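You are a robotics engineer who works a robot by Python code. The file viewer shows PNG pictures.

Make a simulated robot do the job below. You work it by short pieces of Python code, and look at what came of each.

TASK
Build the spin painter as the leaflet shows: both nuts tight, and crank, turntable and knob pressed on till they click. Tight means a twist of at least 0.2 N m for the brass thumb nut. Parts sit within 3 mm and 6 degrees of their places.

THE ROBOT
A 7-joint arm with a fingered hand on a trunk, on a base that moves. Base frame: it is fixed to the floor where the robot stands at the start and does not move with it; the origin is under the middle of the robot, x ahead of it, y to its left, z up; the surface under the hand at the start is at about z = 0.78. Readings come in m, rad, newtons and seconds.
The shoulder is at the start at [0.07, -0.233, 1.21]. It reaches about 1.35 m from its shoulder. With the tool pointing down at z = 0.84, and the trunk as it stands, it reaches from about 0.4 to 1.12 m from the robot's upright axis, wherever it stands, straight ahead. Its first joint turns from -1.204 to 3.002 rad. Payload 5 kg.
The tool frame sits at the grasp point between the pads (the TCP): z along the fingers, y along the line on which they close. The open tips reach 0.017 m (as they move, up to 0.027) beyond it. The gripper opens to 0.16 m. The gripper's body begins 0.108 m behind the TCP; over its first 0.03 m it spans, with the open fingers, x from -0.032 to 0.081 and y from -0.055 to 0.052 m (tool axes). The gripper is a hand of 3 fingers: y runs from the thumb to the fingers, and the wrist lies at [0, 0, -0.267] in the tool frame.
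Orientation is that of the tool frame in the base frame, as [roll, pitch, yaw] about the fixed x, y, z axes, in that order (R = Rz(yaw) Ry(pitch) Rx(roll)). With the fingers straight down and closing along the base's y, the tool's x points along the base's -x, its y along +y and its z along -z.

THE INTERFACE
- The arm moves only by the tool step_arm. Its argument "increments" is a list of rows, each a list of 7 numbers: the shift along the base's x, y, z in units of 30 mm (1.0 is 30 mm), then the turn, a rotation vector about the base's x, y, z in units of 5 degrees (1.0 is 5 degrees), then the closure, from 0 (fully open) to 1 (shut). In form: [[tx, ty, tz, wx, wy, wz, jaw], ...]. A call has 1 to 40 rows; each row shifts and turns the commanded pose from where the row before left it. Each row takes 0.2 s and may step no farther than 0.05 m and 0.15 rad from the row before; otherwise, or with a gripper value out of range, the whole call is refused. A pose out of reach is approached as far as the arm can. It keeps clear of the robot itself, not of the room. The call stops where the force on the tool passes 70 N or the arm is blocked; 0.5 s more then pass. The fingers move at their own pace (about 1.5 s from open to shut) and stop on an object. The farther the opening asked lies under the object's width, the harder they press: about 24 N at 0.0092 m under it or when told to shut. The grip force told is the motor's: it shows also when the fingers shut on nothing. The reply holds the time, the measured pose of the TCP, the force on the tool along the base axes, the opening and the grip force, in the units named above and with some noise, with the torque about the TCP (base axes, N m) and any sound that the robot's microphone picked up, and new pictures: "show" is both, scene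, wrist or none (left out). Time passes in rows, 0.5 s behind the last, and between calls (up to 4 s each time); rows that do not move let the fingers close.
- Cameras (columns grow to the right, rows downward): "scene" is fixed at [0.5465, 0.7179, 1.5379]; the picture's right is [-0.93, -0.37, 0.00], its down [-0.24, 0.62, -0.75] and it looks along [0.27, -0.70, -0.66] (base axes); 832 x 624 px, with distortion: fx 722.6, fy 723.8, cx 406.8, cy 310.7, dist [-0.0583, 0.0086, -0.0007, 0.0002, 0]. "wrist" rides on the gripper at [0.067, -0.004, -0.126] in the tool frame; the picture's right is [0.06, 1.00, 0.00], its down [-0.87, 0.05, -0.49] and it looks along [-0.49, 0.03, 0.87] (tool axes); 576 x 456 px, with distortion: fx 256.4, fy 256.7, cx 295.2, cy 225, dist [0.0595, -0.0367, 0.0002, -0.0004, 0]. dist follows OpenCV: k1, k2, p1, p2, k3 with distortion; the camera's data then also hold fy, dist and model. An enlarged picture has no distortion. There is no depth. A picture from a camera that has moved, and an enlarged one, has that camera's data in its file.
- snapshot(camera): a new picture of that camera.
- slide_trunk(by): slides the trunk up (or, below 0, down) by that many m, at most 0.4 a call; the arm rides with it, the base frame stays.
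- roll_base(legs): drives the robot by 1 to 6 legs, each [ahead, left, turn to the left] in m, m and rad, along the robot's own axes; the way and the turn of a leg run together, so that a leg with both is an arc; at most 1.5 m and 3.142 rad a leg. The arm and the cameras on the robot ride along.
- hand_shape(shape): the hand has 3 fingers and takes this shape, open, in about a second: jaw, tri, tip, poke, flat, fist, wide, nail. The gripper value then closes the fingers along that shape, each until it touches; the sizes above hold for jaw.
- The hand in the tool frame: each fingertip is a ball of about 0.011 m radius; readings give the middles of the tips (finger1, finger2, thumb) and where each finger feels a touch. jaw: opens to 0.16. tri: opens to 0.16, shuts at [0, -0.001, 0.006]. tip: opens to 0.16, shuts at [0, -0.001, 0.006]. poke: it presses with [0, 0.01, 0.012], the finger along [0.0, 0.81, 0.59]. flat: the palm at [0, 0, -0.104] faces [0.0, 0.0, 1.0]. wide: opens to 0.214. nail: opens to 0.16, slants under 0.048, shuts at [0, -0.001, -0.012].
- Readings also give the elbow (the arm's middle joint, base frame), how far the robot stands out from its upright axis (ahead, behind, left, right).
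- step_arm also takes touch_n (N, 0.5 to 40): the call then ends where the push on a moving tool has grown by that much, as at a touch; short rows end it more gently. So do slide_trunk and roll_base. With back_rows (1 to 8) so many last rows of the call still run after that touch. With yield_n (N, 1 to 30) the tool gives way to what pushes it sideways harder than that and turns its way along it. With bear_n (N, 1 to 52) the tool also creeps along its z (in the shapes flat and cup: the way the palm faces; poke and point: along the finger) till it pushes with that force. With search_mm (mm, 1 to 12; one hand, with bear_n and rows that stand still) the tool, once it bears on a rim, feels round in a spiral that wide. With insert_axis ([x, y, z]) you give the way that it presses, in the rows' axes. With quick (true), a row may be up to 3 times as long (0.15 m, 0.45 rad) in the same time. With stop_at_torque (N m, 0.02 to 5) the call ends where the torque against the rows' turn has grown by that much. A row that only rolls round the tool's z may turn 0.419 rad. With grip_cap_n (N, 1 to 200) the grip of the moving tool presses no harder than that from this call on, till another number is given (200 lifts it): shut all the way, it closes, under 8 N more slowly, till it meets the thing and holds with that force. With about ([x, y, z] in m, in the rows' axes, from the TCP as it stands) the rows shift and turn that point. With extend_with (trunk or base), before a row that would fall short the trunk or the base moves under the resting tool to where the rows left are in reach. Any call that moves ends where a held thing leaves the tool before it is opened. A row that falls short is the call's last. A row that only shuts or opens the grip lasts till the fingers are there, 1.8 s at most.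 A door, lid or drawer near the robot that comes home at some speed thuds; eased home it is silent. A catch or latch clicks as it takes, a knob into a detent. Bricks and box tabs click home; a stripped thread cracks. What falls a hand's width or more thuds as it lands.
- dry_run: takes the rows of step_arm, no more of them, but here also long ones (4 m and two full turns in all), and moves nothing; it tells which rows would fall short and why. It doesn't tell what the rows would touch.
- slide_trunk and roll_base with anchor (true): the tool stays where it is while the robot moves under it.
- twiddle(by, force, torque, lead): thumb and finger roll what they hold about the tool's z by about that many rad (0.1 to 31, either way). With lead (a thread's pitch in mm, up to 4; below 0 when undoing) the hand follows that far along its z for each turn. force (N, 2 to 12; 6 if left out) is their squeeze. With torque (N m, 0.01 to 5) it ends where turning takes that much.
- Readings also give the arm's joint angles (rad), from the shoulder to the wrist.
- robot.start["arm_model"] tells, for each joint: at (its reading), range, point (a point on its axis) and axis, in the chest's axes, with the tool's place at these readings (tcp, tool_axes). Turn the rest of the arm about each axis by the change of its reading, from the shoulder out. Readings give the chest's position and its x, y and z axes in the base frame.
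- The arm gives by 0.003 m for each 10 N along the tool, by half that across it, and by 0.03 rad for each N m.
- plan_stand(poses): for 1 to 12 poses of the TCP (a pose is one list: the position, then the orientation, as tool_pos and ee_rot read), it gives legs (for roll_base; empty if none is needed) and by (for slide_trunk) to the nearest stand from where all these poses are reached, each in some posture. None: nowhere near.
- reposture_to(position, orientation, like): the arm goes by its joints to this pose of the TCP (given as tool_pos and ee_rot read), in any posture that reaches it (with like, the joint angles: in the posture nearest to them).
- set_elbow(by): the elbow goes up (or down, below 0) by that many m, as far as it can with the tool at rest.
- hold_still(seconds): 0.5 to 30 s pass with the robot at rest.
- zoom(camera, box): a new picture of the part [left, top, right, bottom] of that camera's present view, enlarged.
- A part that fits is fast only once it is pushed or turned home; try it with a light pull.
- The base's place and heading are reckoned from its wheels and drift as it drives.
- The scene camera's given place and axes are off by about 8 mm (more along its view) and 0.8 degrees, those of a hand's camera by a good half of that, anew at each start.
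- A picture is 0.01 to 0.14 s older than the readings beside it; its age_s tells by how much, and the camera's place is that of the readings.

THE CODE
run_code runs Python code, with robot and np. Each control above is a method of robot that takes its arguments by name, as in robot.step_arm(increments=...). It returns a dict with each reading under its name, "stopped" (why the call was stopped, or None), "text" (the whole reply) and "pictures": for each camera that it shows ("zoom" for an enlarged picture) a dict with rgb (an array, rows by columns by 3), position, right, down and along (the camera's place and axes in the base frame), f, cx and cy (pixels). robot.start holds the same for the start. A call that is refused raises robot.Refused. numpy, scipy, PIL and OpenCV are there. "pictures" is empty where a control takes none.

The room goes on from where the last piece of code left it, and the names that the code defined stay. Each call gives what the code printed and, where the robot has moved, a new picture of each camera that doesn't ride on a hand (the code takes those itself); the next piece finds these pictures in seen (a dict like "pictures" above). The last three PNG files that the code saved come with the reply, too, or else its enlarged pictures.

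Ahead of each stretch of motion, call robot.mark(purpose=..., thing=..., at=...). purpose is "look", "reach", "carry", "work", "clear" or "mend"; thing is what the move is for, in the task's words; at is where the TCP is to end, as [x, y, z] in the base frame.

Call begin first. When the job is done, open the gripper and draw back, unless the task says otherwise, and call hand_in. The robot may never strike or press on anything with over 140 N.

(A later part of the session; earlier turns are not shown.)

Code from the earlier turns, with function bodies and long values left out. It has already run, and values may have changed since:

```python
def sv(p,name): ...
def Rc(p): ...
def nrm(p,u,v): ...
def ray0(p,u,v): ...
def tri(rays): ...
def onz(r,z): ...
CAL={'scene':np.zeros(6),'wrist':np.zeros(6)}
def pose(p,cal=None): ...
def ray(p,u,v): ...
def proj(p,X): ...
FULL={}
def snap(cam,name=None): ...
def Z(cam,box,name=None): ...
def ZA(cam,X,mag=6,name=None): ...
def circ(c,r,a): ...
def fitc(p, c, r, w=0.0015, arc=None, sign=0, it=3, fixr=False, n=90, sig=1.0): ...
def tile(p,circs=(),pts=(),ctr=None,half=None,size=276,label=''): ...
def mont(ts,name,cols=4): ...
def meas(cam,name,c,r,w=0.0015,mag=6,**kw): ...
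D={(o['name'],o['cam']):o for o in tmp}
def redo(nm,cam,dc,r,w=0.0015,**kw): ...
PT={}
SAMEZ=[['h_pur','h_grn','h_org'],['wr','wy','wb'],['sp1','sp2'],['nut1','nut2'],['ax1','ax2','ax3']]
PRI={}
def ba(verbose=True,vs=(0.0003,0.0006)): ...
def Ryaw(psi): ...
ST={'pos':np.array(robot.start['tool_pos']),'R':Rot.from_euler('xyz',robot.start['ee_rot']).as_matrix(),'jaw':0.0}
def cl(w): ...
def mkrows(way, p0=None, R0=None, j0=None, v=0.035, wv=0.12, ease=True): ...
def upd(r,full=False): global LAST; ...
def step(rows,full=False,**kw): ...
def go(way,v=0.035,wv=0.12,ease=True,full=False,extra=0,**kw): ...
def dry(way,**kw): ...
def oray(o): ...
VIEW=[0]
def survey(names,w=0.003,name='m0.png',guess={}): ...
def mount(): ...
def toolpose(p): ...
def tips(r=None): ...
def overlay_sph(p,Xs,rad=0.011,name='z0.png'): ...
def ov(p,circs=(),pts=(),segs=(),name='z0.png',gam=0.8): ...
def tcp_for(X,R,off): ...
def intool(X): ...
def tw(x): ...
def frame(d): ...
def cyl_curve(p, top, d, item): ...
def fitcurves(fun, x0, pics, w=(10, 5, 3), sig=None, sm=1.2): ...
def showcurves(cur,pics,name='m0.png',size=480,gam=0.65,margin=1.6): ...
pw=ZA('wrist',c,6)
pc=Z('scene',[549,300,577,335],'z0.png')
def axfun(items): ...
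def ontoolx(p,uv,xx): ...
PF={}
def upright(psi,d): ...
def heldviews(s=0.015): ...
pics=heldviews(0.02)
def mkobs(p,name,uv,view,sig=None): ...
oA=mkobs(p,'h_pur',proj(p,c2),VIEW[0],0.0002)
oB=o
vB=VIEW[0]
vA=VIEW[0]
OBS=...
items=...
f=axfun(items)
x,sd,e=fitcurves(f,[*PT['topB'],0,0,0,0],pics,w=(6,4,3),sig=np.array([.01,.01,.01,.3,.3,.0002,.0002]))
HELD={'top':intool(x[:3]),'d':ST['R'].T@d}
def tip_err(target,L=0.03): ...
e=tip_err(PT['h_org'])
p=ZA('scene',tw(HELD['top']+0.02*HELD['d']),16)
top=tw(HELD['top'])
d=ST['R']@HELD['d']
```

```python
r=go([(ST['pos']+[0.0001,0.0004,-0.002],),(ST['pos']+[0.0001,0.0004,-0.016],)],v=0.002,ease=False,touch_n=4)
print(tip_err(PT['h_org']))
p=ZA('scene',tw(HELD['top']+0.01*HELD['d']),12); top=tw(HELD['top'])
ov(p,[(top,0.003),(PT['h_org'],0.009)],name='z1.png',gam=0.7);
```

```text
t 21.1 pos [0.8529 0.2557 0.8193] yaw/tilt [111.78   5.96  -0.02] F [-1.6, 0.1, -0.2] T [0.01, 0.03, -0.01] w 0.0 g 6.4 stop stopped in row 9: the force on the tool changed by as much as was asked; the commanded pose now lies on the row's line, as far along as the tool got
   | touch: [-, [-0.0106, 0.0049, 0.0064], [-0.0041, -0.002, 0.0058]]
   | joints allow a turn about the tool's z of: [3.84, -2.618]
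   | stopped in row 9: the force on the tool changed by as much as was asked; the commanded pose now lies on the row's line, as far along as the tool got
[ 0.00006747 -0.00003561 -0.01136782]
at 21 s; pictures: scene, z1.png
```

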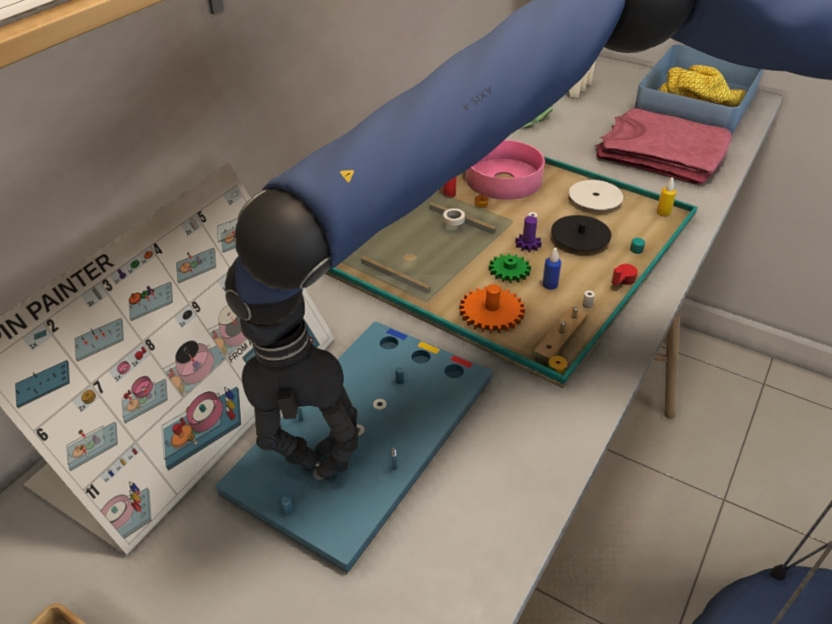

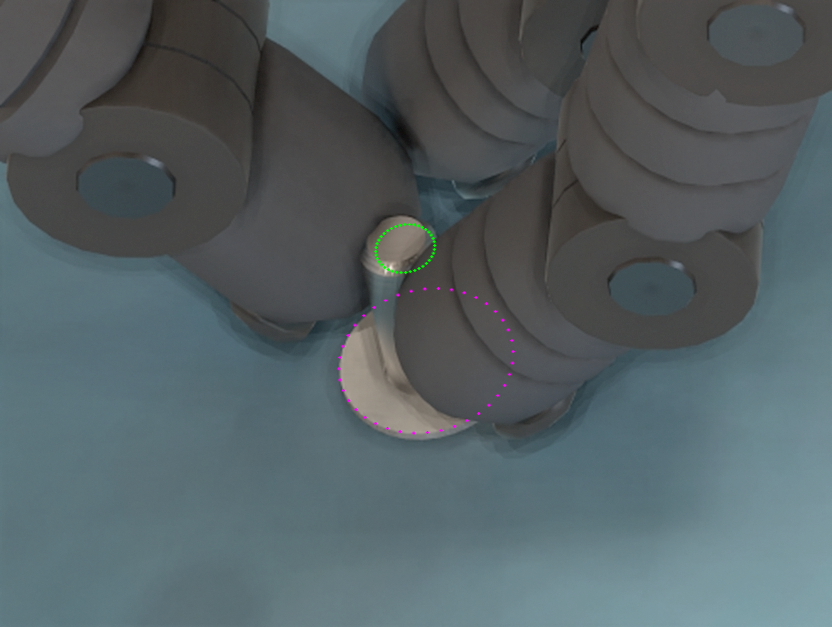

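```python
h=PT['h_grn']; p=ZA('wrist',h,10); ov(p,[(h-[0,0,z],0.0043) for z in (0,0.009,0.011,0.013,0.015)],name='z0.png',gam=0.45)
p=ZA('wrist',tw(HELD['top']),10); ov(p,[(tw(HELD['top']),0.003)],name='z1.png',gam=0.7);
```

```text
at 21 s; pictures: z0.png, z1.png
```

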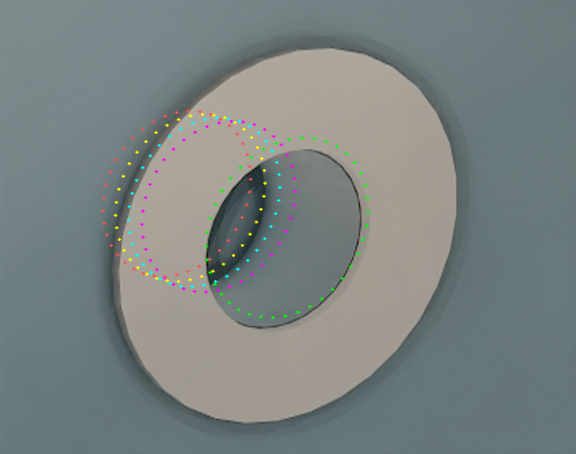

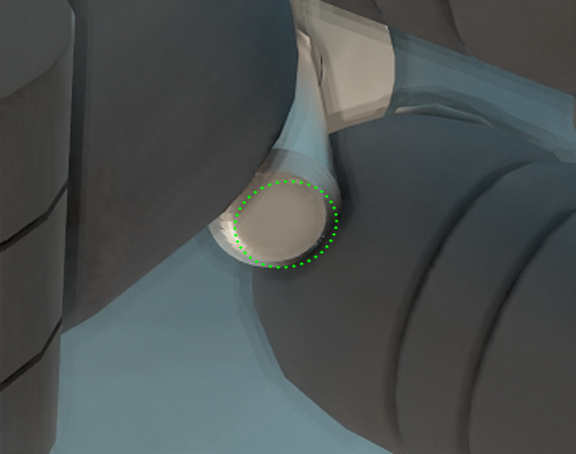

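```python
PRI['ax1']=(np.array([0.6319,-0.0525,0.817]),np.array([1,1,0.0007]))
ba(False); print(CAL, PT['h_org'],PT['ax2'])
AXD=HELD['d'].copy()
robot.mark(purpose='clear',thing='first axle',at=(ST['pos']+[0,0,0.03]).tolist())
r=step([[0,0,0,0,0,0,cl(0.016)]])
a=PT['ax2']; R=upright(68,AXD); T=tcp_for(a,R,[-0.0076,0.0012,0.0003]); print(T)
robot.mark(purpose='reach',thing='second axle',at=T.tolist())
p0=ST['pos']
r=go([(p0+[0,0,0.025],None,None,0.015),(np.r_[(p0+0.15*(T-p0))[:2],0.875],None),(np.r_[(p0+0.92*(T-p0))[:2],0.87],R),(T+[0,0,0.024],R,None,0.02)],v=0.042,extra=1)
print(r['fingertips'],intool(a))
h=PT['h_org']; p=ZA('scene',h+[0,0,0.01],16); ov(p,[(h+[0,0,z],0.003) for z in (0.017,0.019,0.021)]+[(h,0.009)],name='z1.png',gam=0.8)
p=ZA('wrist',a,6); ov(p,[(a,0.003)],name='z0.png',gam=0.7);
```

```text
{'scene': array([ 0.00214353,  0.00077054, -0.00041217, -0.00270025, -0.00565818,  0.01923666]), 'wrist': array([-0.00425076,  0.00042831, -0.00124284,  0.00826022,  0.0018102 , -0.00001212])} [0.84712777 0.26278983 0.80003486] [ 0.62103817 -0.09106515  0.81691788]
t 22.6 pos [0.8528 0.2557 0.8199] yaw/tilt [111.73   5.93  -0.09] F [-0.6, -1.4, 2.2] T [0.02, -0.08, 0.0] w 0.0201 g 0.2 stop None
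   | mean force: [-0.84, -0.09, 1.56]
   | touch: [-, -, [0.0072, -0.0252, 0.0193]]
   | joints allow a turn about the tool's z of: [3.84, -2.618]
[ 0.61931309 -0.09856935  0.81688406]
t 27.0 pos [ 0.6189 -0.0996  0.8405] yaw/tilt [68.28  4.2   3.41] F [0.4, -0.3, -0.4] T [0.02, -0.01, -0.01] w 0.0182 g 0.1 stop None
   | joints allow a turn about the tool's z of: [2.618, -3.316]
[[0.0146, 0.0176, 0.006], [-0.0156, 0.0188, 0.0068], [0.0006, -0.02, 0.0036]] [-0.00801641 -0.00099193  0.02383851]
at 27 s; pictures: scene, z1.png, z0.png
```

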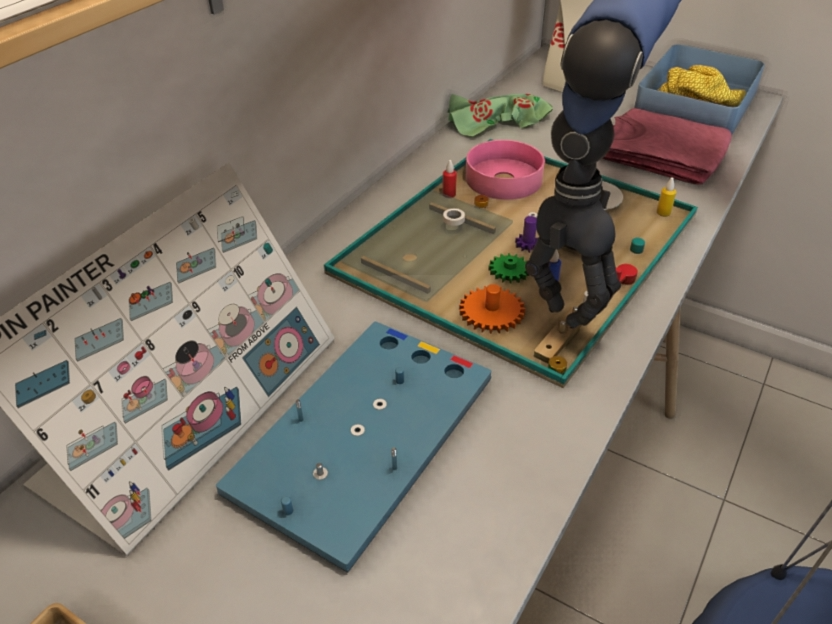

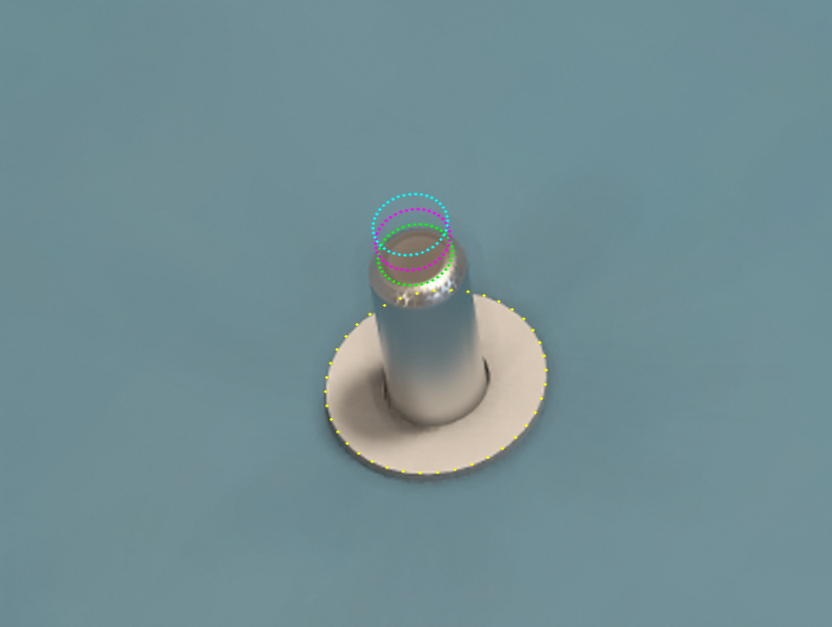

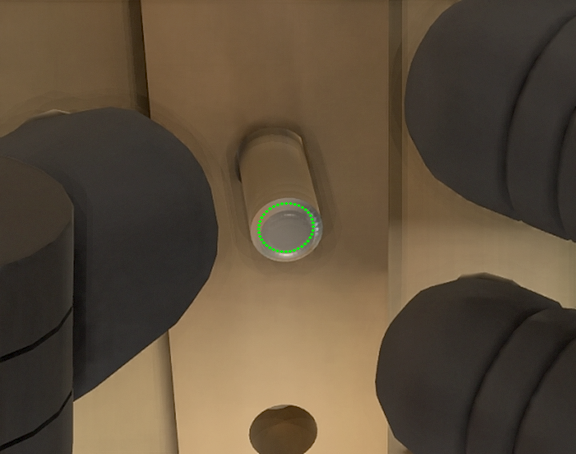

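```python
T=tcp_for(a,R,[-0.0076,0.0012,0.0015])
r=go([(T+[0,0,0.006],R),(T,R,None,0.003)],v=0.008,extra=1)
print(intool(a).round(4),(T-ST['pos']).round(4))
```

```text
t 28.5 pos [ 0.6203 -0.0981  0.8176] yaw/tilt [67.78  4.17  3.5 ] F [-0.8, 0.5, -0.3] T [0.02, -0.04, 0.02] w 0.0182 g 0.0 stop None
   | joints allow a turn about the tool's z of: [2.618, -3.316]
[-0.0068  0.0019  0.001 ] [-0.0009 -0.0005  0.0005]
at 29 s; pictures: scene
```

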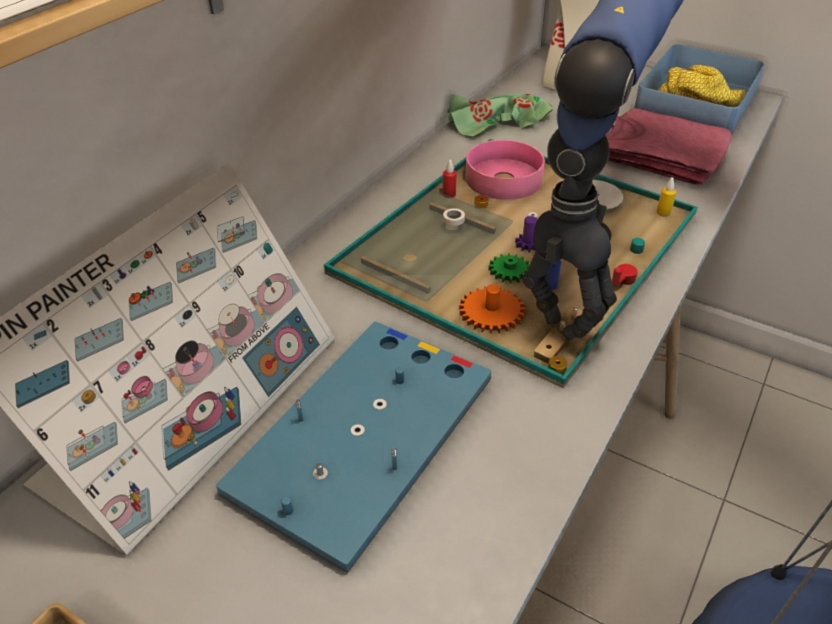

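```python
def touches(r):
    for l in r['text'].split('\n'):
        if l.startswith('touch:'): return eval(l[6:].replace(', -,',', None,').replace('[-,','[None,').replace(', -]',', None]').replace(', -,',', None,'))
    return [None,None,None]
r=step([[-0.0005/0.03,-0.0005/0.03,0,0,0,0,cl(0.016)],[0,0,0,0,0,0,1.0]],grip_cap_n=10)
t=touches(r); print(r['fingertips'],intool(a))
if t[1] is not None and t[2] is not None:
    robot.mark(purpose='carry',thing='second axle',at=[0.837,0.177,0.82])
    r=go([(ST['pos']+[0,0,0.016],None,None,0.006),(ST['pos']+[0,0,0.042],None,None,0.015)])
    print(r['fingertips'])
pics=[ZA('wrist',tw(HELD['top']),6),ZA('scene',tw(HELD['top']+0.015*HELD['d']),16)]
top=tw([-0.0078,0.0026,0.0012]); d=ST['R']@AXD
ov(pics[0],[(top,0.003),(top+0.0285*d,0.004)],name='z0.png',gam=0.6); ov(pics[1],[(top,0.003),(top+0.0285*d,0.004)],name='z1.png',gam=0.7);
```

```text
t 30.0 pos [ 0.6207 -0.0987  0.8173] yaw/tilt [67.79  4.11  3.5 ] F [2.0, -1.3, 0.8] T [-0.03, -0.02, 0.02] w 0.003 g 10.1 stop None
   | touch: [-, [-0.0109, 0.0026, 0.0055], [0.0028, -0.0112, 0.0124]]
   | joints allow a turn about the tool's z of: [2.618, -3.316]
[[0.0152, 0.0067, 0.0049], [-0.0148, 0.0096, 0.006], [0.0003, -0.0131, 0.004]] [-0.00720631  0.0025425   0.00084262]
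t 31.7 pos [ 0.6207 -0.0994  0.8602] yaw/tilt [67.77  4.18  3.48] F [0.5, 0.1, 0.1] T [0.02, -0.01, 0.0] w 0.0005 g 10.0 stop None
   | touch: [-, [-0.0092, 0.0054, 0.0046], [-0.0028, -0.001, 0.0046]]
   | joints allow a turn about the tool's z of: [2.618, -3.316]
[[0.0149, 0.0039, 0.0028], [-0.0155, 0.0106, 0.0066], [0.0008, -0.01, 0.004]]
at 32 s; pictures: scene, z0.png, z1.png
```

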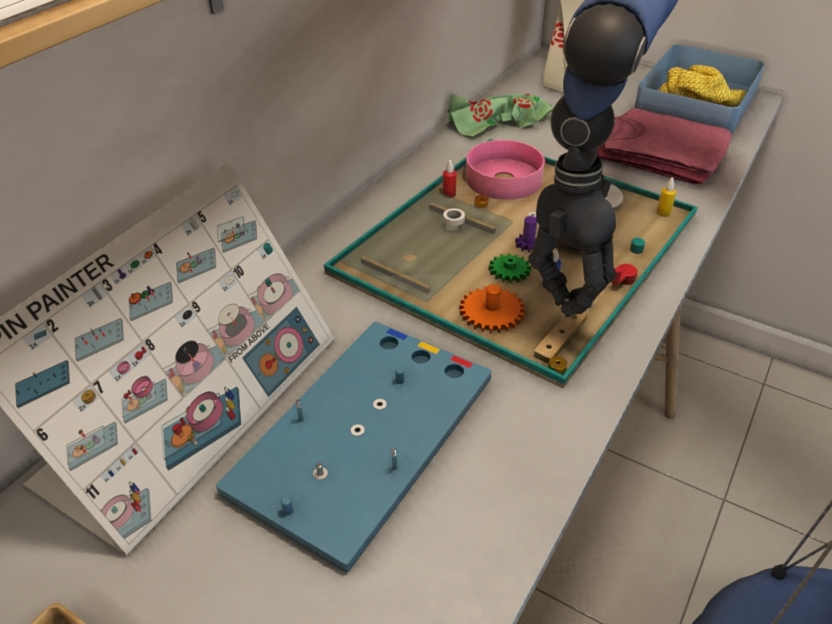

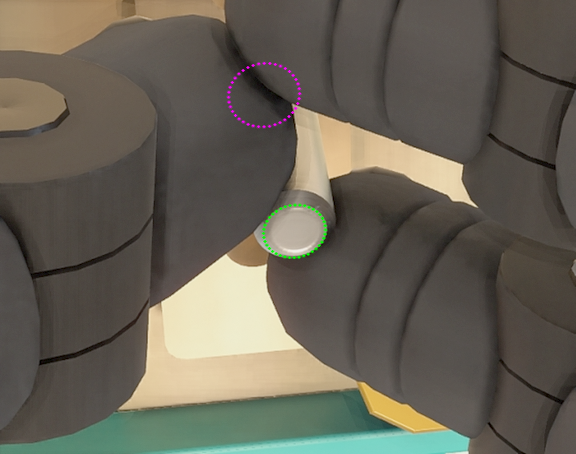

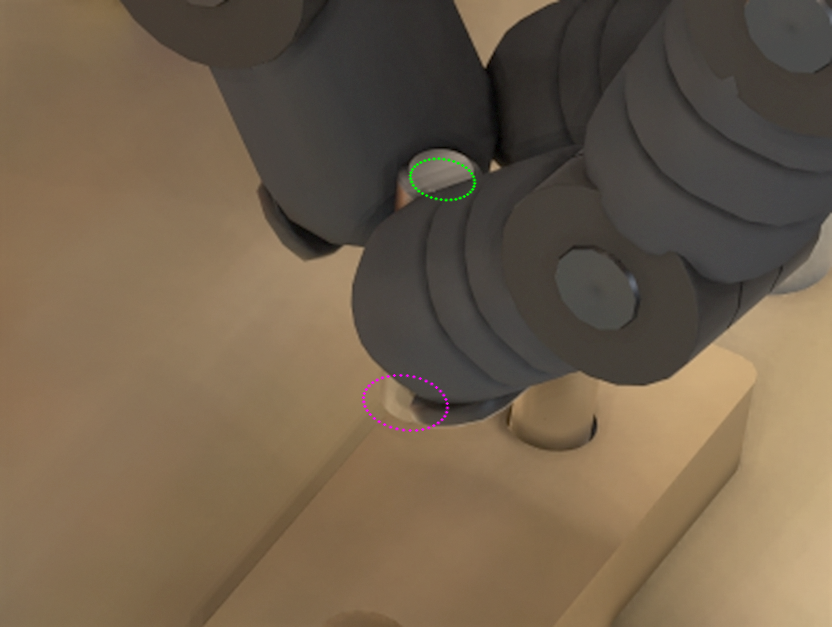

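```python
items=[(0,('rim',0.0002,0.0031,0,360)),(0,('side',1,0.004,0.02,0.004)),(1,('rim',0.0002,0.003,-180,0)),(1,('rim',0.0288,0.004,100,180)),(1,('side',-1,0.0255,0.0285,0.004))]
f=axfun(items); x,sd,e=fitcurves(f,[*(top+[0,0,0.0007]),-0.05,0.02,0,0],pics,w=(10,5,3),sig=np.array([.01,.01,.01,.1,.1,.0002,.0002]))
print(x.round(4),sd.round(4),e); showcurves(f(x),pics,size=500)
def setheld(x):
    global HELD
    d=np.array([x[3],x[4],-1.]); d/=np.linalg.norm(d); HELD={'top':intool(x[:3]),'d':ST['R'].T@d}; print('held',HELD['top'].round(4),HELD['d'].round(3))
setheld(x)
```

```text
[ 0.6212 -0.0917  0.8603 -0.0771 -0.0078  0.0003  0.    ] [0.     0.0001 0.0001 0.0026 0.0063 0.0001 0.0002] 0.09122242913233147
held [-0.0073  0.0024  0.0003] [ 0.065 -0.022  0.998]
at 32 s; pictures: m0.png
```

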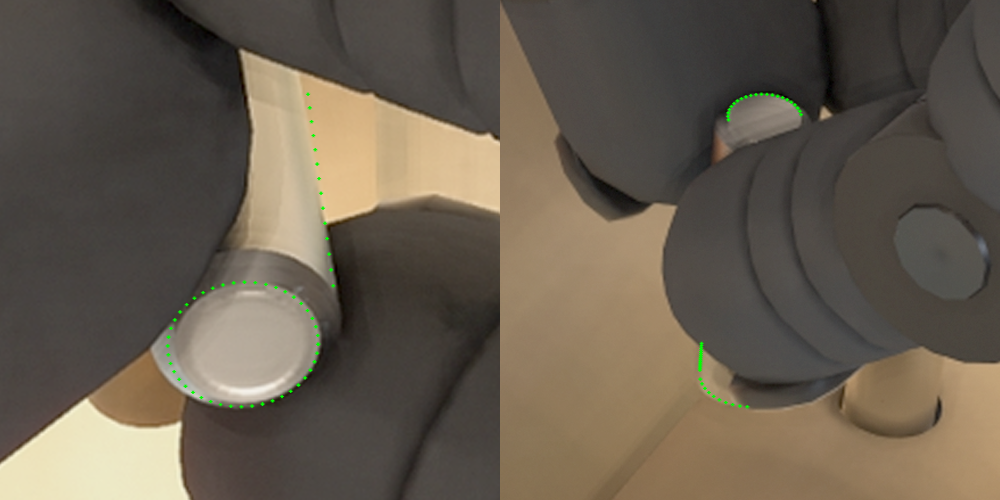

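```python
HELD['d']=np.array([0.06,-0.03,1])/np.linalg.norm([0.06,-0.03,1])
def carry_axle(hole,psi):
    global pics,x
    R=upright(psi,HELD['d']); T=tcp_for(PT[hole]+[0,0,0.005],R,HELD['top']+0.03*HELD['d']); p0=ST['pos']
    r=go([(p0+0.15*(T-p0)*[1,1,0]+[0,0,0.015],None),(np.r_[(p0+0.92*(T-p0))[:2],0.872],R),(T+[0,0,0.015],R,None,0.018),(T,R,None,0.01)],v=0.04,extra=1)
    pics=[ZA('wrist',tw(HELD['top']),6),ZA('scene',tw(HELD['top']+0.015*HELD['d']),16)]
    items=[(0,('rim',0.0002,0.0031,0,360)),(0,('side',1,0.004,0.02,0.004)),(1,('rim',0.0002,0.003,-200,20)),(1,('side',-1,0.005,0.027,0.004)),(1,('rim',0.0288,0.004,30,170))]
    f=axfun(items); x,sd,e=fitcurves(f,[*tw(HELD['top']),0,0,0,0],pics,w=(12,6,4,3),sig=np.array([.01,.01,.01,.1,.1,.0003,.0003]))
    print(x.round(4),sd.round(4),e); showcurves(f(x),pics,size=550)
carry_axle('h_grn',122)
```

```text
t 34.7 pos [0.8376 0.1797 0.8336] yaw/tilt [121.77   3.06   2.36] F [-0.4, -0.1, -0.5] T [0.0, 0.01, 0.0] w 0.0 g 9.6 stop None
   | touch: [-, [-0.0096, 0.0042, 0.0047], [-0.0029, -0.0021, 0.0045]]
   | joints allow a turn about the tool's z of: [3.84, -2.618]
[ 0.8325  0.1843  0.8344  0.0191  0.0135 -0.0002 -0.0001] [0.0001 0.0001 0.0003 0.0021 0.0024 0.0002 0.0003] 0.04669187838025665
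at 35 s; pictures: scene, m0.png
```

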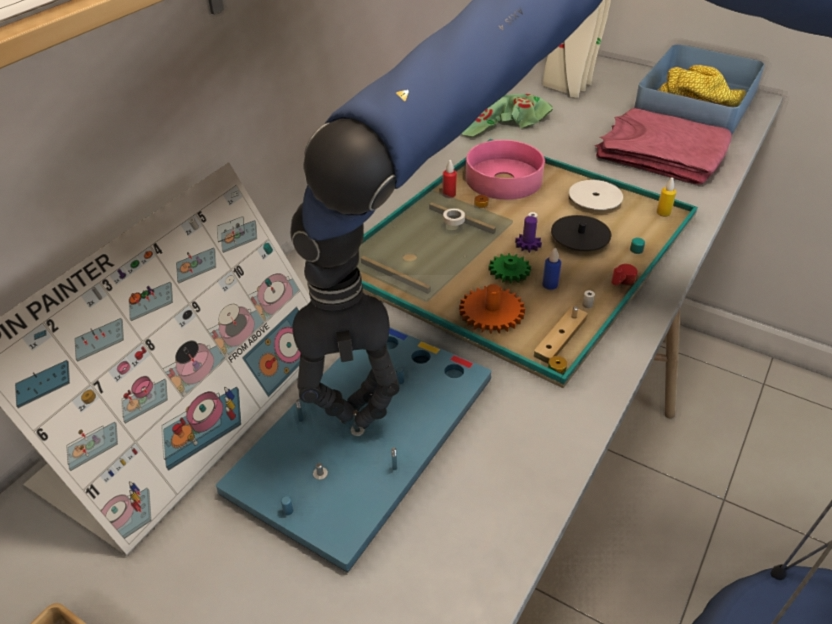

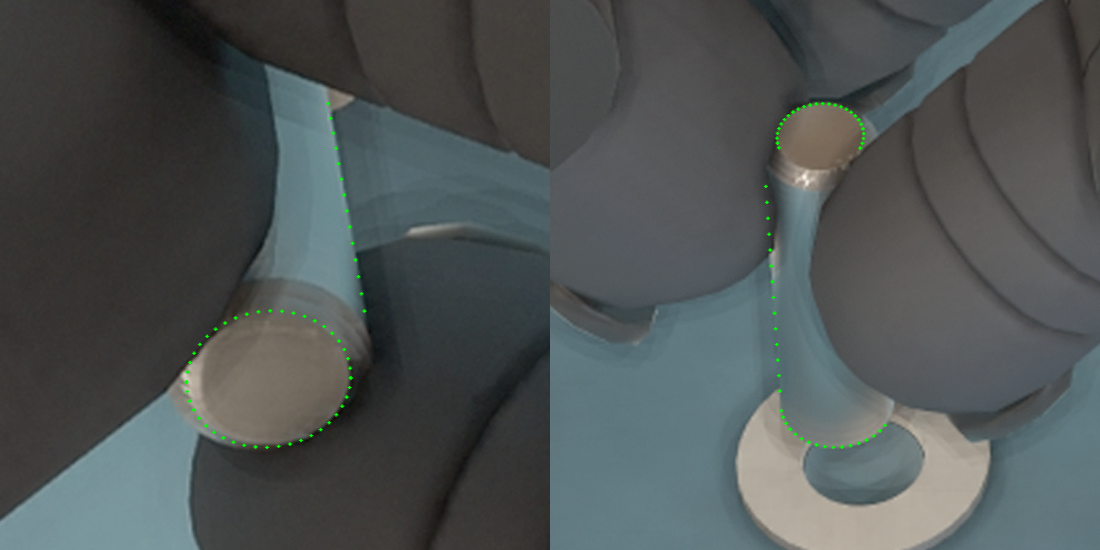

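```python
def insert_axle(hole,psi):
    x2=x.copy(); x2[:2]+=x[5:7]; setheld(x2)
    R=upright(psi,HELD['d']); bot=HELD['top']+0.03*HELD['d']
    r=go([(tcp_for(PT[hole]+[0,0,0.001],R,bot),R)],v=0.0025,extra=1); e=tip_err(PT[hole]); print('tip',e.round(4))
    if np.linalg.norm(e[:2])>0.0014: return False
    r=go([(ST['pos']+[-0.6*e[0],-0.6*e[1],-0.0015],),(ST['pos']+[-0.6*e[0],-0.6*e[1],-0.0105-e[2]],)],v=0.002,ease=False,touch_n=3); e=tip_err(PT[hole]); print('tip',e.round(4))
    p=ZA('scene',tw(HELD['top']+0.01*HELD['d']),12); ov(p,[(tw(HELD['top']),0.003),(PT[hole],0.009)],name='z1.png',gam=0.7)
    return e[2]<-0.007
print(insert_axle('h_grn',122))
```

```text
held [-0.0066  0.0022 -0.0002] [ 0.062 -0.047  0.997]
t 35.4 pos [0.8366 0.1802 0.8308] yaw/tilt [121.83   3.86   1.67] F [-0.3, -0.9, -0.3] T [-0.01, -0.01, -0.03] w 0.0 g 10.2 stop None
   | touch: [-, [-0.0092, 0.0039, 0.0052], [-0.0026, -0.0014, 0.0045]]
   | joints allow a turn about the tool's z of: [3.84, -2.443]
tip [0.0001 0.0004 0.0015]
t 37.1 pos [0.8366 0.1795 0.819 ] yaw/tilt [122.14   4.26   1.55] F [0.9, 0.2, 0.2] T [-0.02, -0.03, -0.02] w 0.0 g 10.0 stop None
   | touch: [-, [-0.0095, 0.0047, 0.0049], [-0.0023, -0.0017, 0.005]]
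   | joints allow a turn about the tool's z of: [3.84, -2.443]
tip [-0.0001 -0.0004 -0.0103]
True
at 37 s; pictures: scene, z1.png
```

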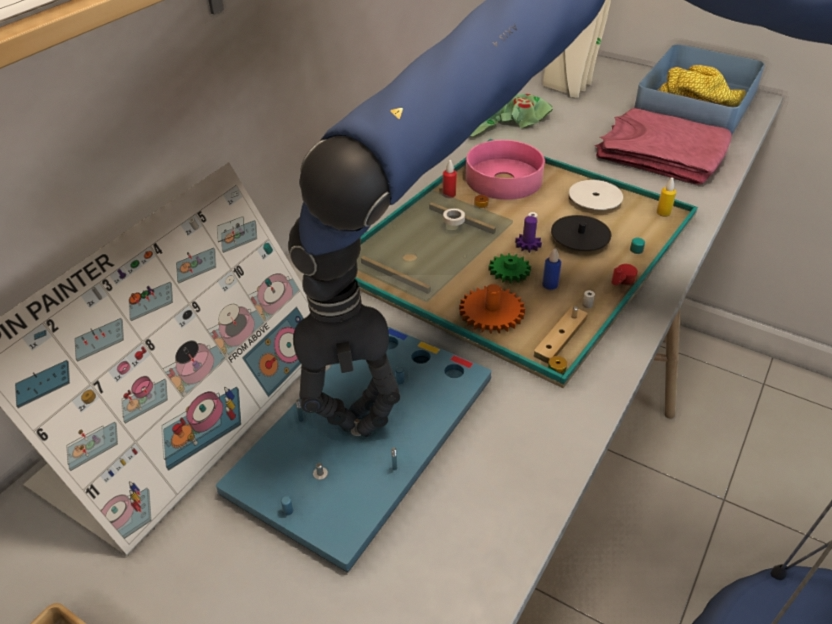

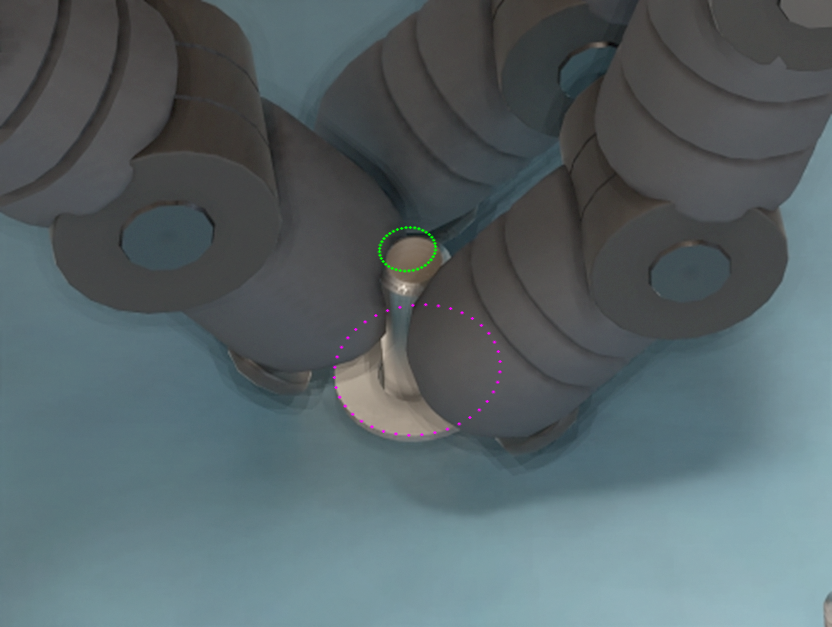

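```python
robot.mark(purpose='clear',thing='second axle',at=(ST['pos']+[0,0,0.03]).tolist())
r=step([[0,0,0.001/0.03,0,0,0,cl(0.016)],[0,0,0,0,0,0,cl(0.016)]])
print('sp1',onz(oray(D[('sp1','scene')]),PT['sp2'][2]))
AXD=np.array([0.04,-0.04,1]);AXD/=np.linalg.norm(AXD)
a=PT['ax3']; R=upright(68,AXD); T=tcp_for(a,R,[-0.0076,0.0012,0.0015]); print(T)
robot.mark(purpose='reach',thing='third axle',at=T.tolist())
p0=ST['pos']
r=go([(p0+[0,0,0.025],None,None,0.015),(np.r_[(p0+0.15*(T-p0))[:2],0.875],None),(np.r_[(p0+0.92*(T-p0))[:2],0.87],R),(T+[0,0,0.020],R,None,0.02)],v=0.042,extra=1)
print(r['fingertips'],intool(a))
h=PT['h_grn']; p=ZA('scene',h+[0,0,0.01],16); ov(p,[(h+[0,0,z],0.003) for z in (0.017,0.019,0.021)]+[(h,0.009)],name='z1.png',gam=0.8)
ov(FULL['wrist'],[(a,0.003)],name='z0.png',gam=0.7);
new=survey(['sp1'],w=0.002,guess={'sp1':onz(oray(D[('sp1','scene')]),PT['sp2'][2])})
```

```text
t 38.0 pos [0.8364 0.1802 0.821 ] yaw/tilt [122.08   4.09   1.66] F [-0.2, 0.1, 0.0] T [-0.02, 0.01, 0.0] w 0.0115 g 0.1 stop None
   | joints allow a turn about the tool's z of: [3.84, -2.443]
sp1 [ 0.59663151 -0.17713206  0.81092028]
[ 0.60842607 -0.13745846  0.8180715 ]
t 41.4 pos [ 0.6063 -0.1387  0.8388] yaw/tilt [67.72  1.33  2.81] F [0.4, 0.1, -0.7] T [0.01, -0.01, 0.0] w 0.0167 g 0.0 stop None
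   | joints allow a turn about the tool's z of: [2.618, -3.316]
[[0.0152, 0.0186, 0.0064], [-0.0155, 0.0187, 0.0055], [-0.0005, -0.02, 0.0053]] [-0.00884453 -0.0010914   0.02222787]
at 41 s; pictures: scene, z1.png, z0.png, m0.png
```

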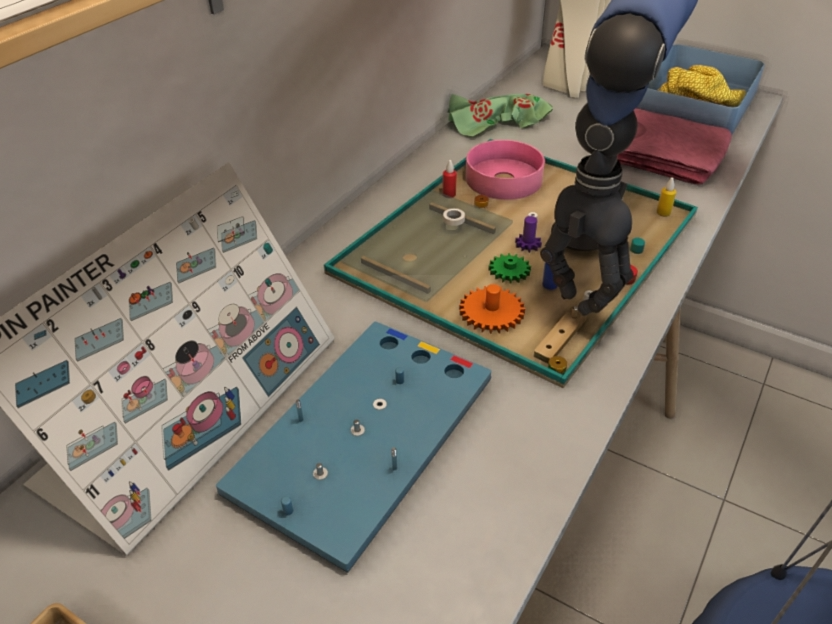

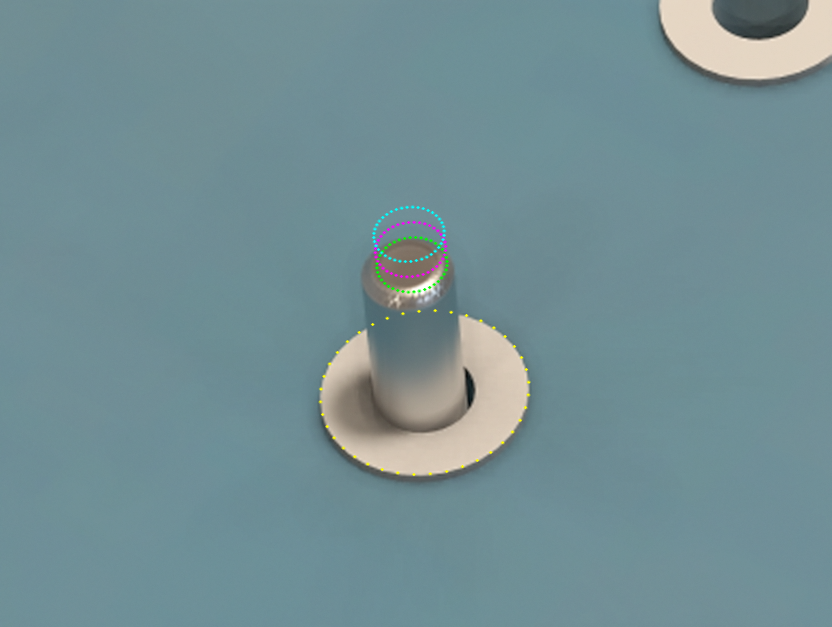

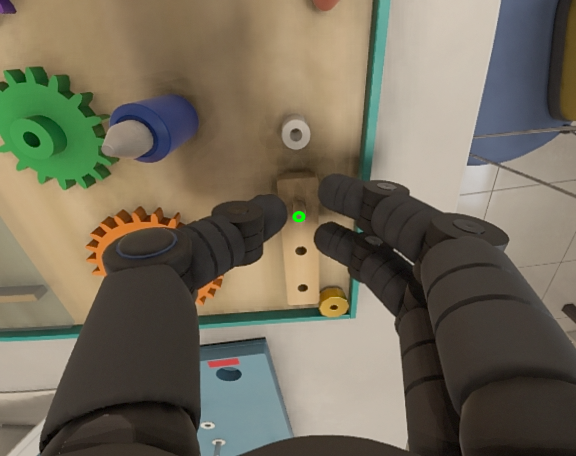

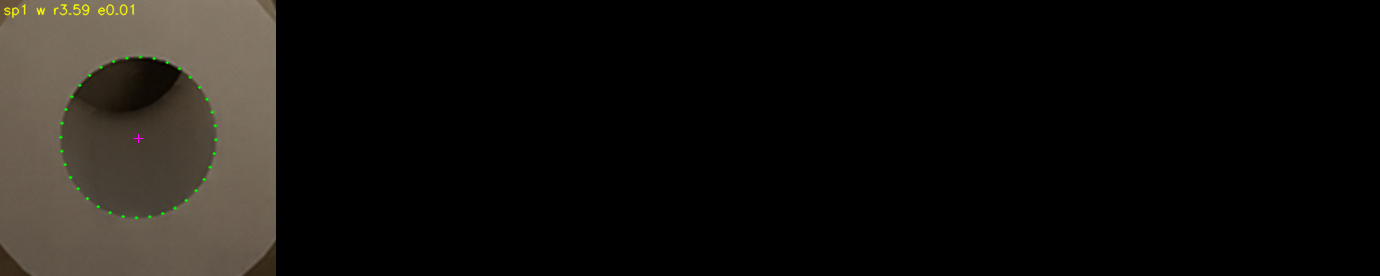

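```python
OBS+=new; v=VIEW[0]
n2=survey(['green','wr','nut1'],w=0.0015); VIEW[0]=v
for o in n2: o['view']=v; print(o['name'],(o['c']-PT[o['name']]).round(4),o['r'],o['e'])
KEEP={}
KEEP['blue_w']=Z('wrist',[90,80,210,175]); KEEP['green_w']=Z('wrist',[0,55,160,195]); KEEP['sp1_w']=ZA('wrist',new[0]['c'],6); KEEP['nut1_w']=ZA('wrist',PT['nut1'],6)
r=go([(T+[0,0,0.006],R),(T,R,None,0.003)],v=0.008,extra=1)
print(intool(a).round(4),(T-ST['pos']).round(4))
```

```text
green [0.     0.0002 0.    ] 0.004397285645953084 8.787790676479702e-06
wr [0.0001 0.0023 0.    ] 0.013995641201212857 3.0667201753481824e-05
nut1 [-0.0003  0.0024  0.    ] 0.002639334069932186 0.00029219617521625296
t 42.7 pos [ 0.6104 -0.1378  0.8167] yaw/tilt [68.12  1.43  2.86] F [-0.4, 0.8, 1.0] T [0.04, 0.0, -0.02] w 0.0169 g 0.0 stop None
   | touch: [-, [-0.0094, 0.0172, 0.018], -]
   | joints allow a turn about the tool's z of: [2.618, -3.316]
[-0.0072  0.0032  0.0002] [-0.002   0.0003  0.0014]
at 43 s; pictures: scene, m0.png
```

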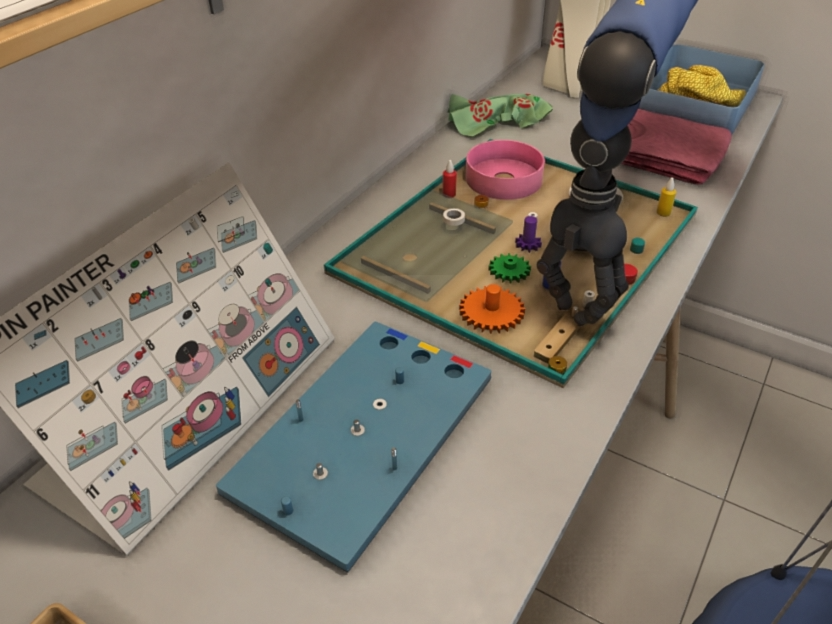

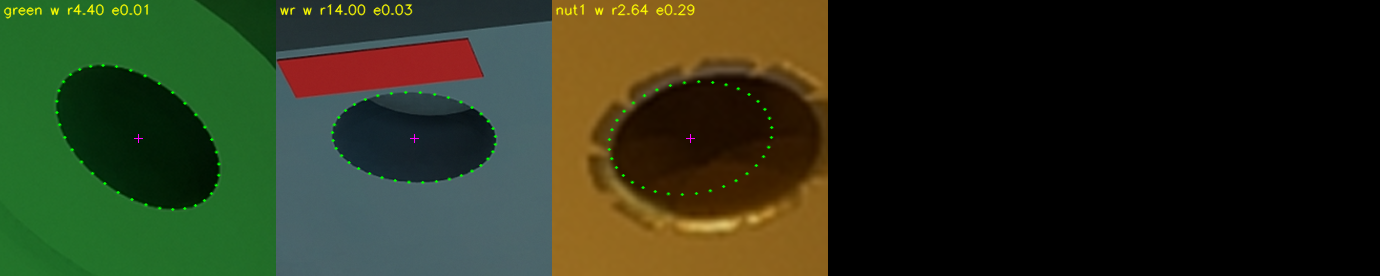

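```python
OBS+=n2[:2]
CMD={'pos':ST['pos'].copy()}; ERR=[]
def step(rows,full=False,**kw):
    r=robot.step_arm(increments=rows,**kw); ST['jaw']=rows[-1][6]; upd(r,full)
    if r['stopped'] or 'bear_n' in kw or 'yield_n' in kw or 'about' in kw: CMD['pos']=ST['pos'].copy(); ERR.append(None)
    else:
        CMD['pos']=CMD['pos']+0.03*np.array(rows)[:,:3].sum(0); ERR.append(ST['pos']-CMD['pos']); print('   err mm',(ERR[-1]*1e3).round(1))
    return r
r=step([[-0.0014/0.03,0,0.0012/0.03,0,0,0,cl(0.016)],[0,0,0,0,0,0,1.0]],grip_cap_n=10)
t=touches(r); print(r['fingertips'],intool(a))
if t[1] is not None and t[2] is not None:
    robot.mark(purpose='carry',thing='third axle',at=[0.826,0.128,0.82])
    r=go([(ST['pos']+[0,0,0.016],None,None,0.006),(ST['pos']+[0,0,0.042],None,None,0.015)])
    print(r['fingertips'])
pics=[ZA('wrist',tw(HELD['top']),6),ZA('scene',tw(HELD['top']+0.015*HELD['d']),16)]
top=tw(HELD['top']); d=ST['R']@HELD['d']
ov(pics[0],[(top,0.003),(top+0.0285*d,0.004)],name='z0.png',gam=0.6); ov(pics[1],[(top,0.003),(top+0.0285*d,0.004)],name='z1.png',gam=0.7);
```

```text
t 44.3 pos [ 0.6078 -0.1367  0.818 ] yaw/tilt [68.24  1.45  2.81] F [-0.3, -0.1, 0.1] T [0.0, 0.02, -0.02] w 0.0033 g 9.9 stop None
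   | touch: [[0.009, 0.013, 0.0175], [-0.0102, 0.0023, 0.0059], [0.0028, -0.0123, 0.0143]]
   | joints allow a turn about the tool's z of: [2.618, -3.316]
   err mm [-1.2  1.1  0.1]
[[0.0146, 0.0145, 0.0061], [-0.0151, 0.0091, 0.0048], [0.0004, -0.0131, 0.0052]] [-0.00714857  0.00031591  0.00138588]
t 45.8 pos [ 0.6082 -0.1369  0.8599] yaw/tilt [68.19  1.36  2.9 ] F [0.4, -0.4, -0.6] T [-0.01, -0.03, -0.04] w 0.0006 g 9.7 stop None
   | touch: [-, [-0.0104, 0.0041, 0.0046], [-0.0047, -0.0021, 0.0045]]
   | joints allow a turn about the tool's z of: [2.618, -3.316]
   err mm [-0.8  0.8 -0. ]
[[0.0146, 0.0062, 0.0033], [-0.0145, 0.0098, 0.0059], [0.0001, -0.0105, 0.0039]]
at 46 s; pictures: scene, z0.png, z1.png
```

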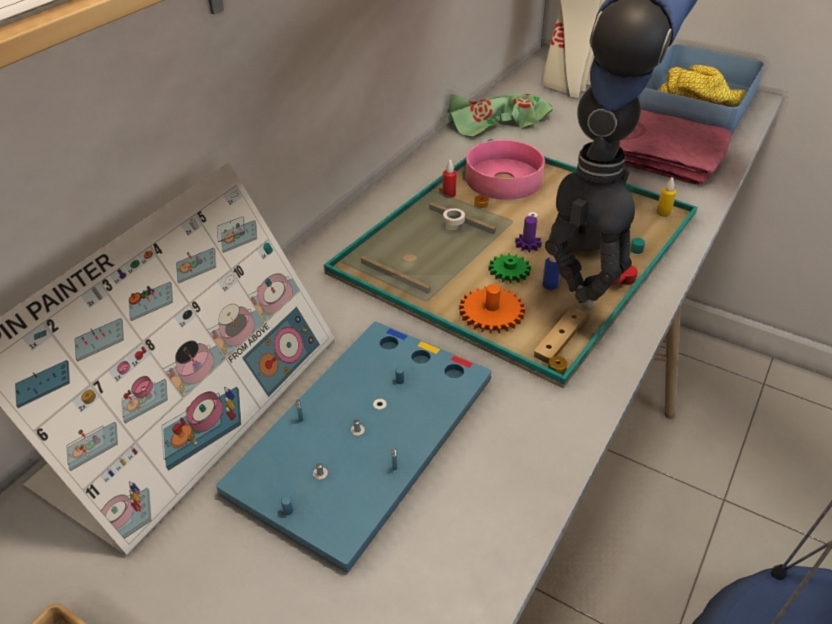

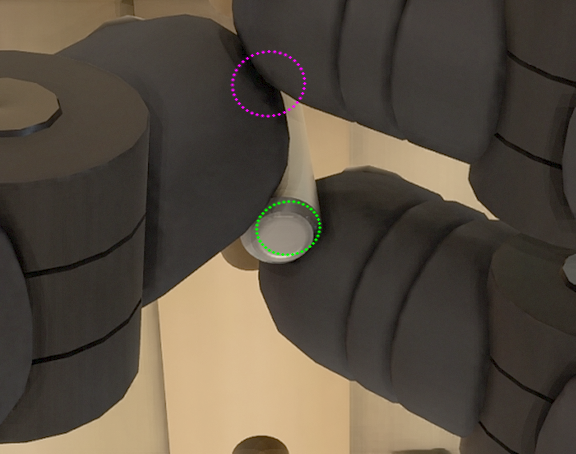

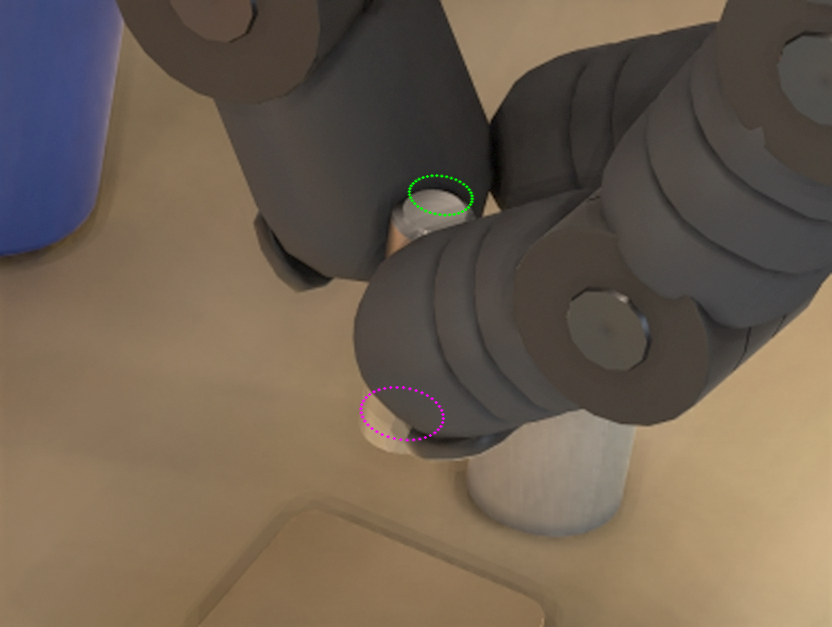

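```python
HELD['top']=np.array([-0.0076,0.0016,0.001]); HELD['d']=np.array([0.05,-0.035,1])/np.linalg.norm([0.05,-0.035,1])
carry_axle('h_pur',104)
```

```text
t 49.0 pos [0.8238 0.1251 0.8369] yaw/tilt [103.82   2.58   2.44] F [-0.2, 0.0, 0.1] T [0.01, -0.02, -0.01] w 0.0003 g 10.0 stop None
   | touch: [-, [-0.0105, 0.0028, 0.0044], [-0.0049, -0.0026, 0.0045]]
   | joints allow a turn about the tool's z of: [3.491, -2.793]
   err mm [-1.5 -0.4  1.3]
[ 0.821   0.1333  0.8356  0.0023 -0.0184  0.0007 -0.    ] [0.0001 0.0001 0.0002 0.0025 0.0026 0.0001 0.0003] 0.055729476767901166
at 49 s; pictures: scene, m0.png
```

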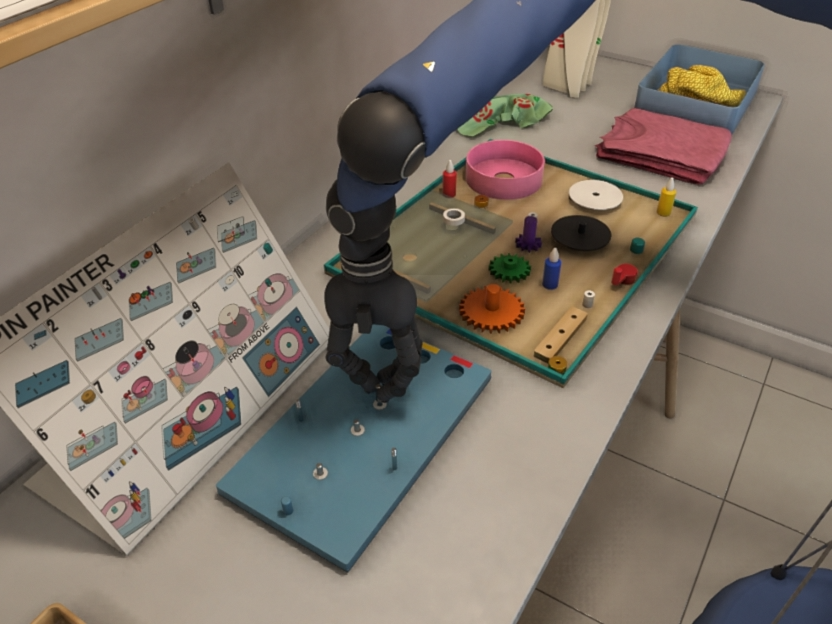

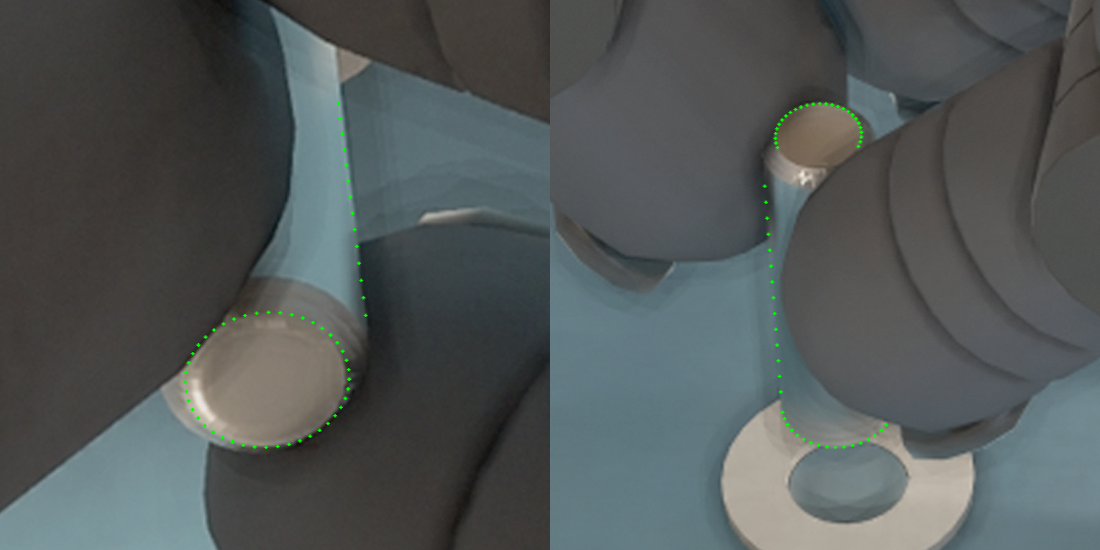

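```python
print(insert_axle('h_pur',104))
ba(False); print({k:PT[k].round(4) for k in ('green','sp1','sp2','nut1','nut2','ring','h_pur')})
pg=Z('scene',[470,205,560,295],'z0.png'); po=Z('scene',[450,275,535,340],'z2.png')
```

```text
held [-0.0084  0.      0.0017] [ 0.07  -0.031  0.997]
t 49.7 pos [0.8242 0.1265 0.8315] yaw/tilt [103.81   3.02   3.32] F [-0.9, -0.6, 0.2] T [-0.02, 0.02, 0.0] w 0.0003 g 9.4 stop None
   | touch: [-, [-0.01, 0.0027, 0.0045], [-0.0051, -0.003, 0.0054]]
   | joints allow a turn about the tool's z of: [3.491, -2.793]
   err mm [-0.6  1.   0.6]
tip [0.0008 0.0013 0.0003]
False
{'green': array([ 0.7344, -0.2215,  0.8086]), 'sp1': array([ 0.5962, -0.1772,  0.8108]), 'sp2': array([ 0.7301, -0.3606,  0.8108]), 'nut1': array([ 0.6122, -0.0237,  0.8024]), 'nut2': array([ 0.8339, -0.3929,  0.8024]), 'ring': array([ 0.8606, -0.3083,  0.8153]), 'h_pur': array([0.821 , 0.1332, 0.8001])}
at 50 s; pictures: scene, z0.png, z2.png
```

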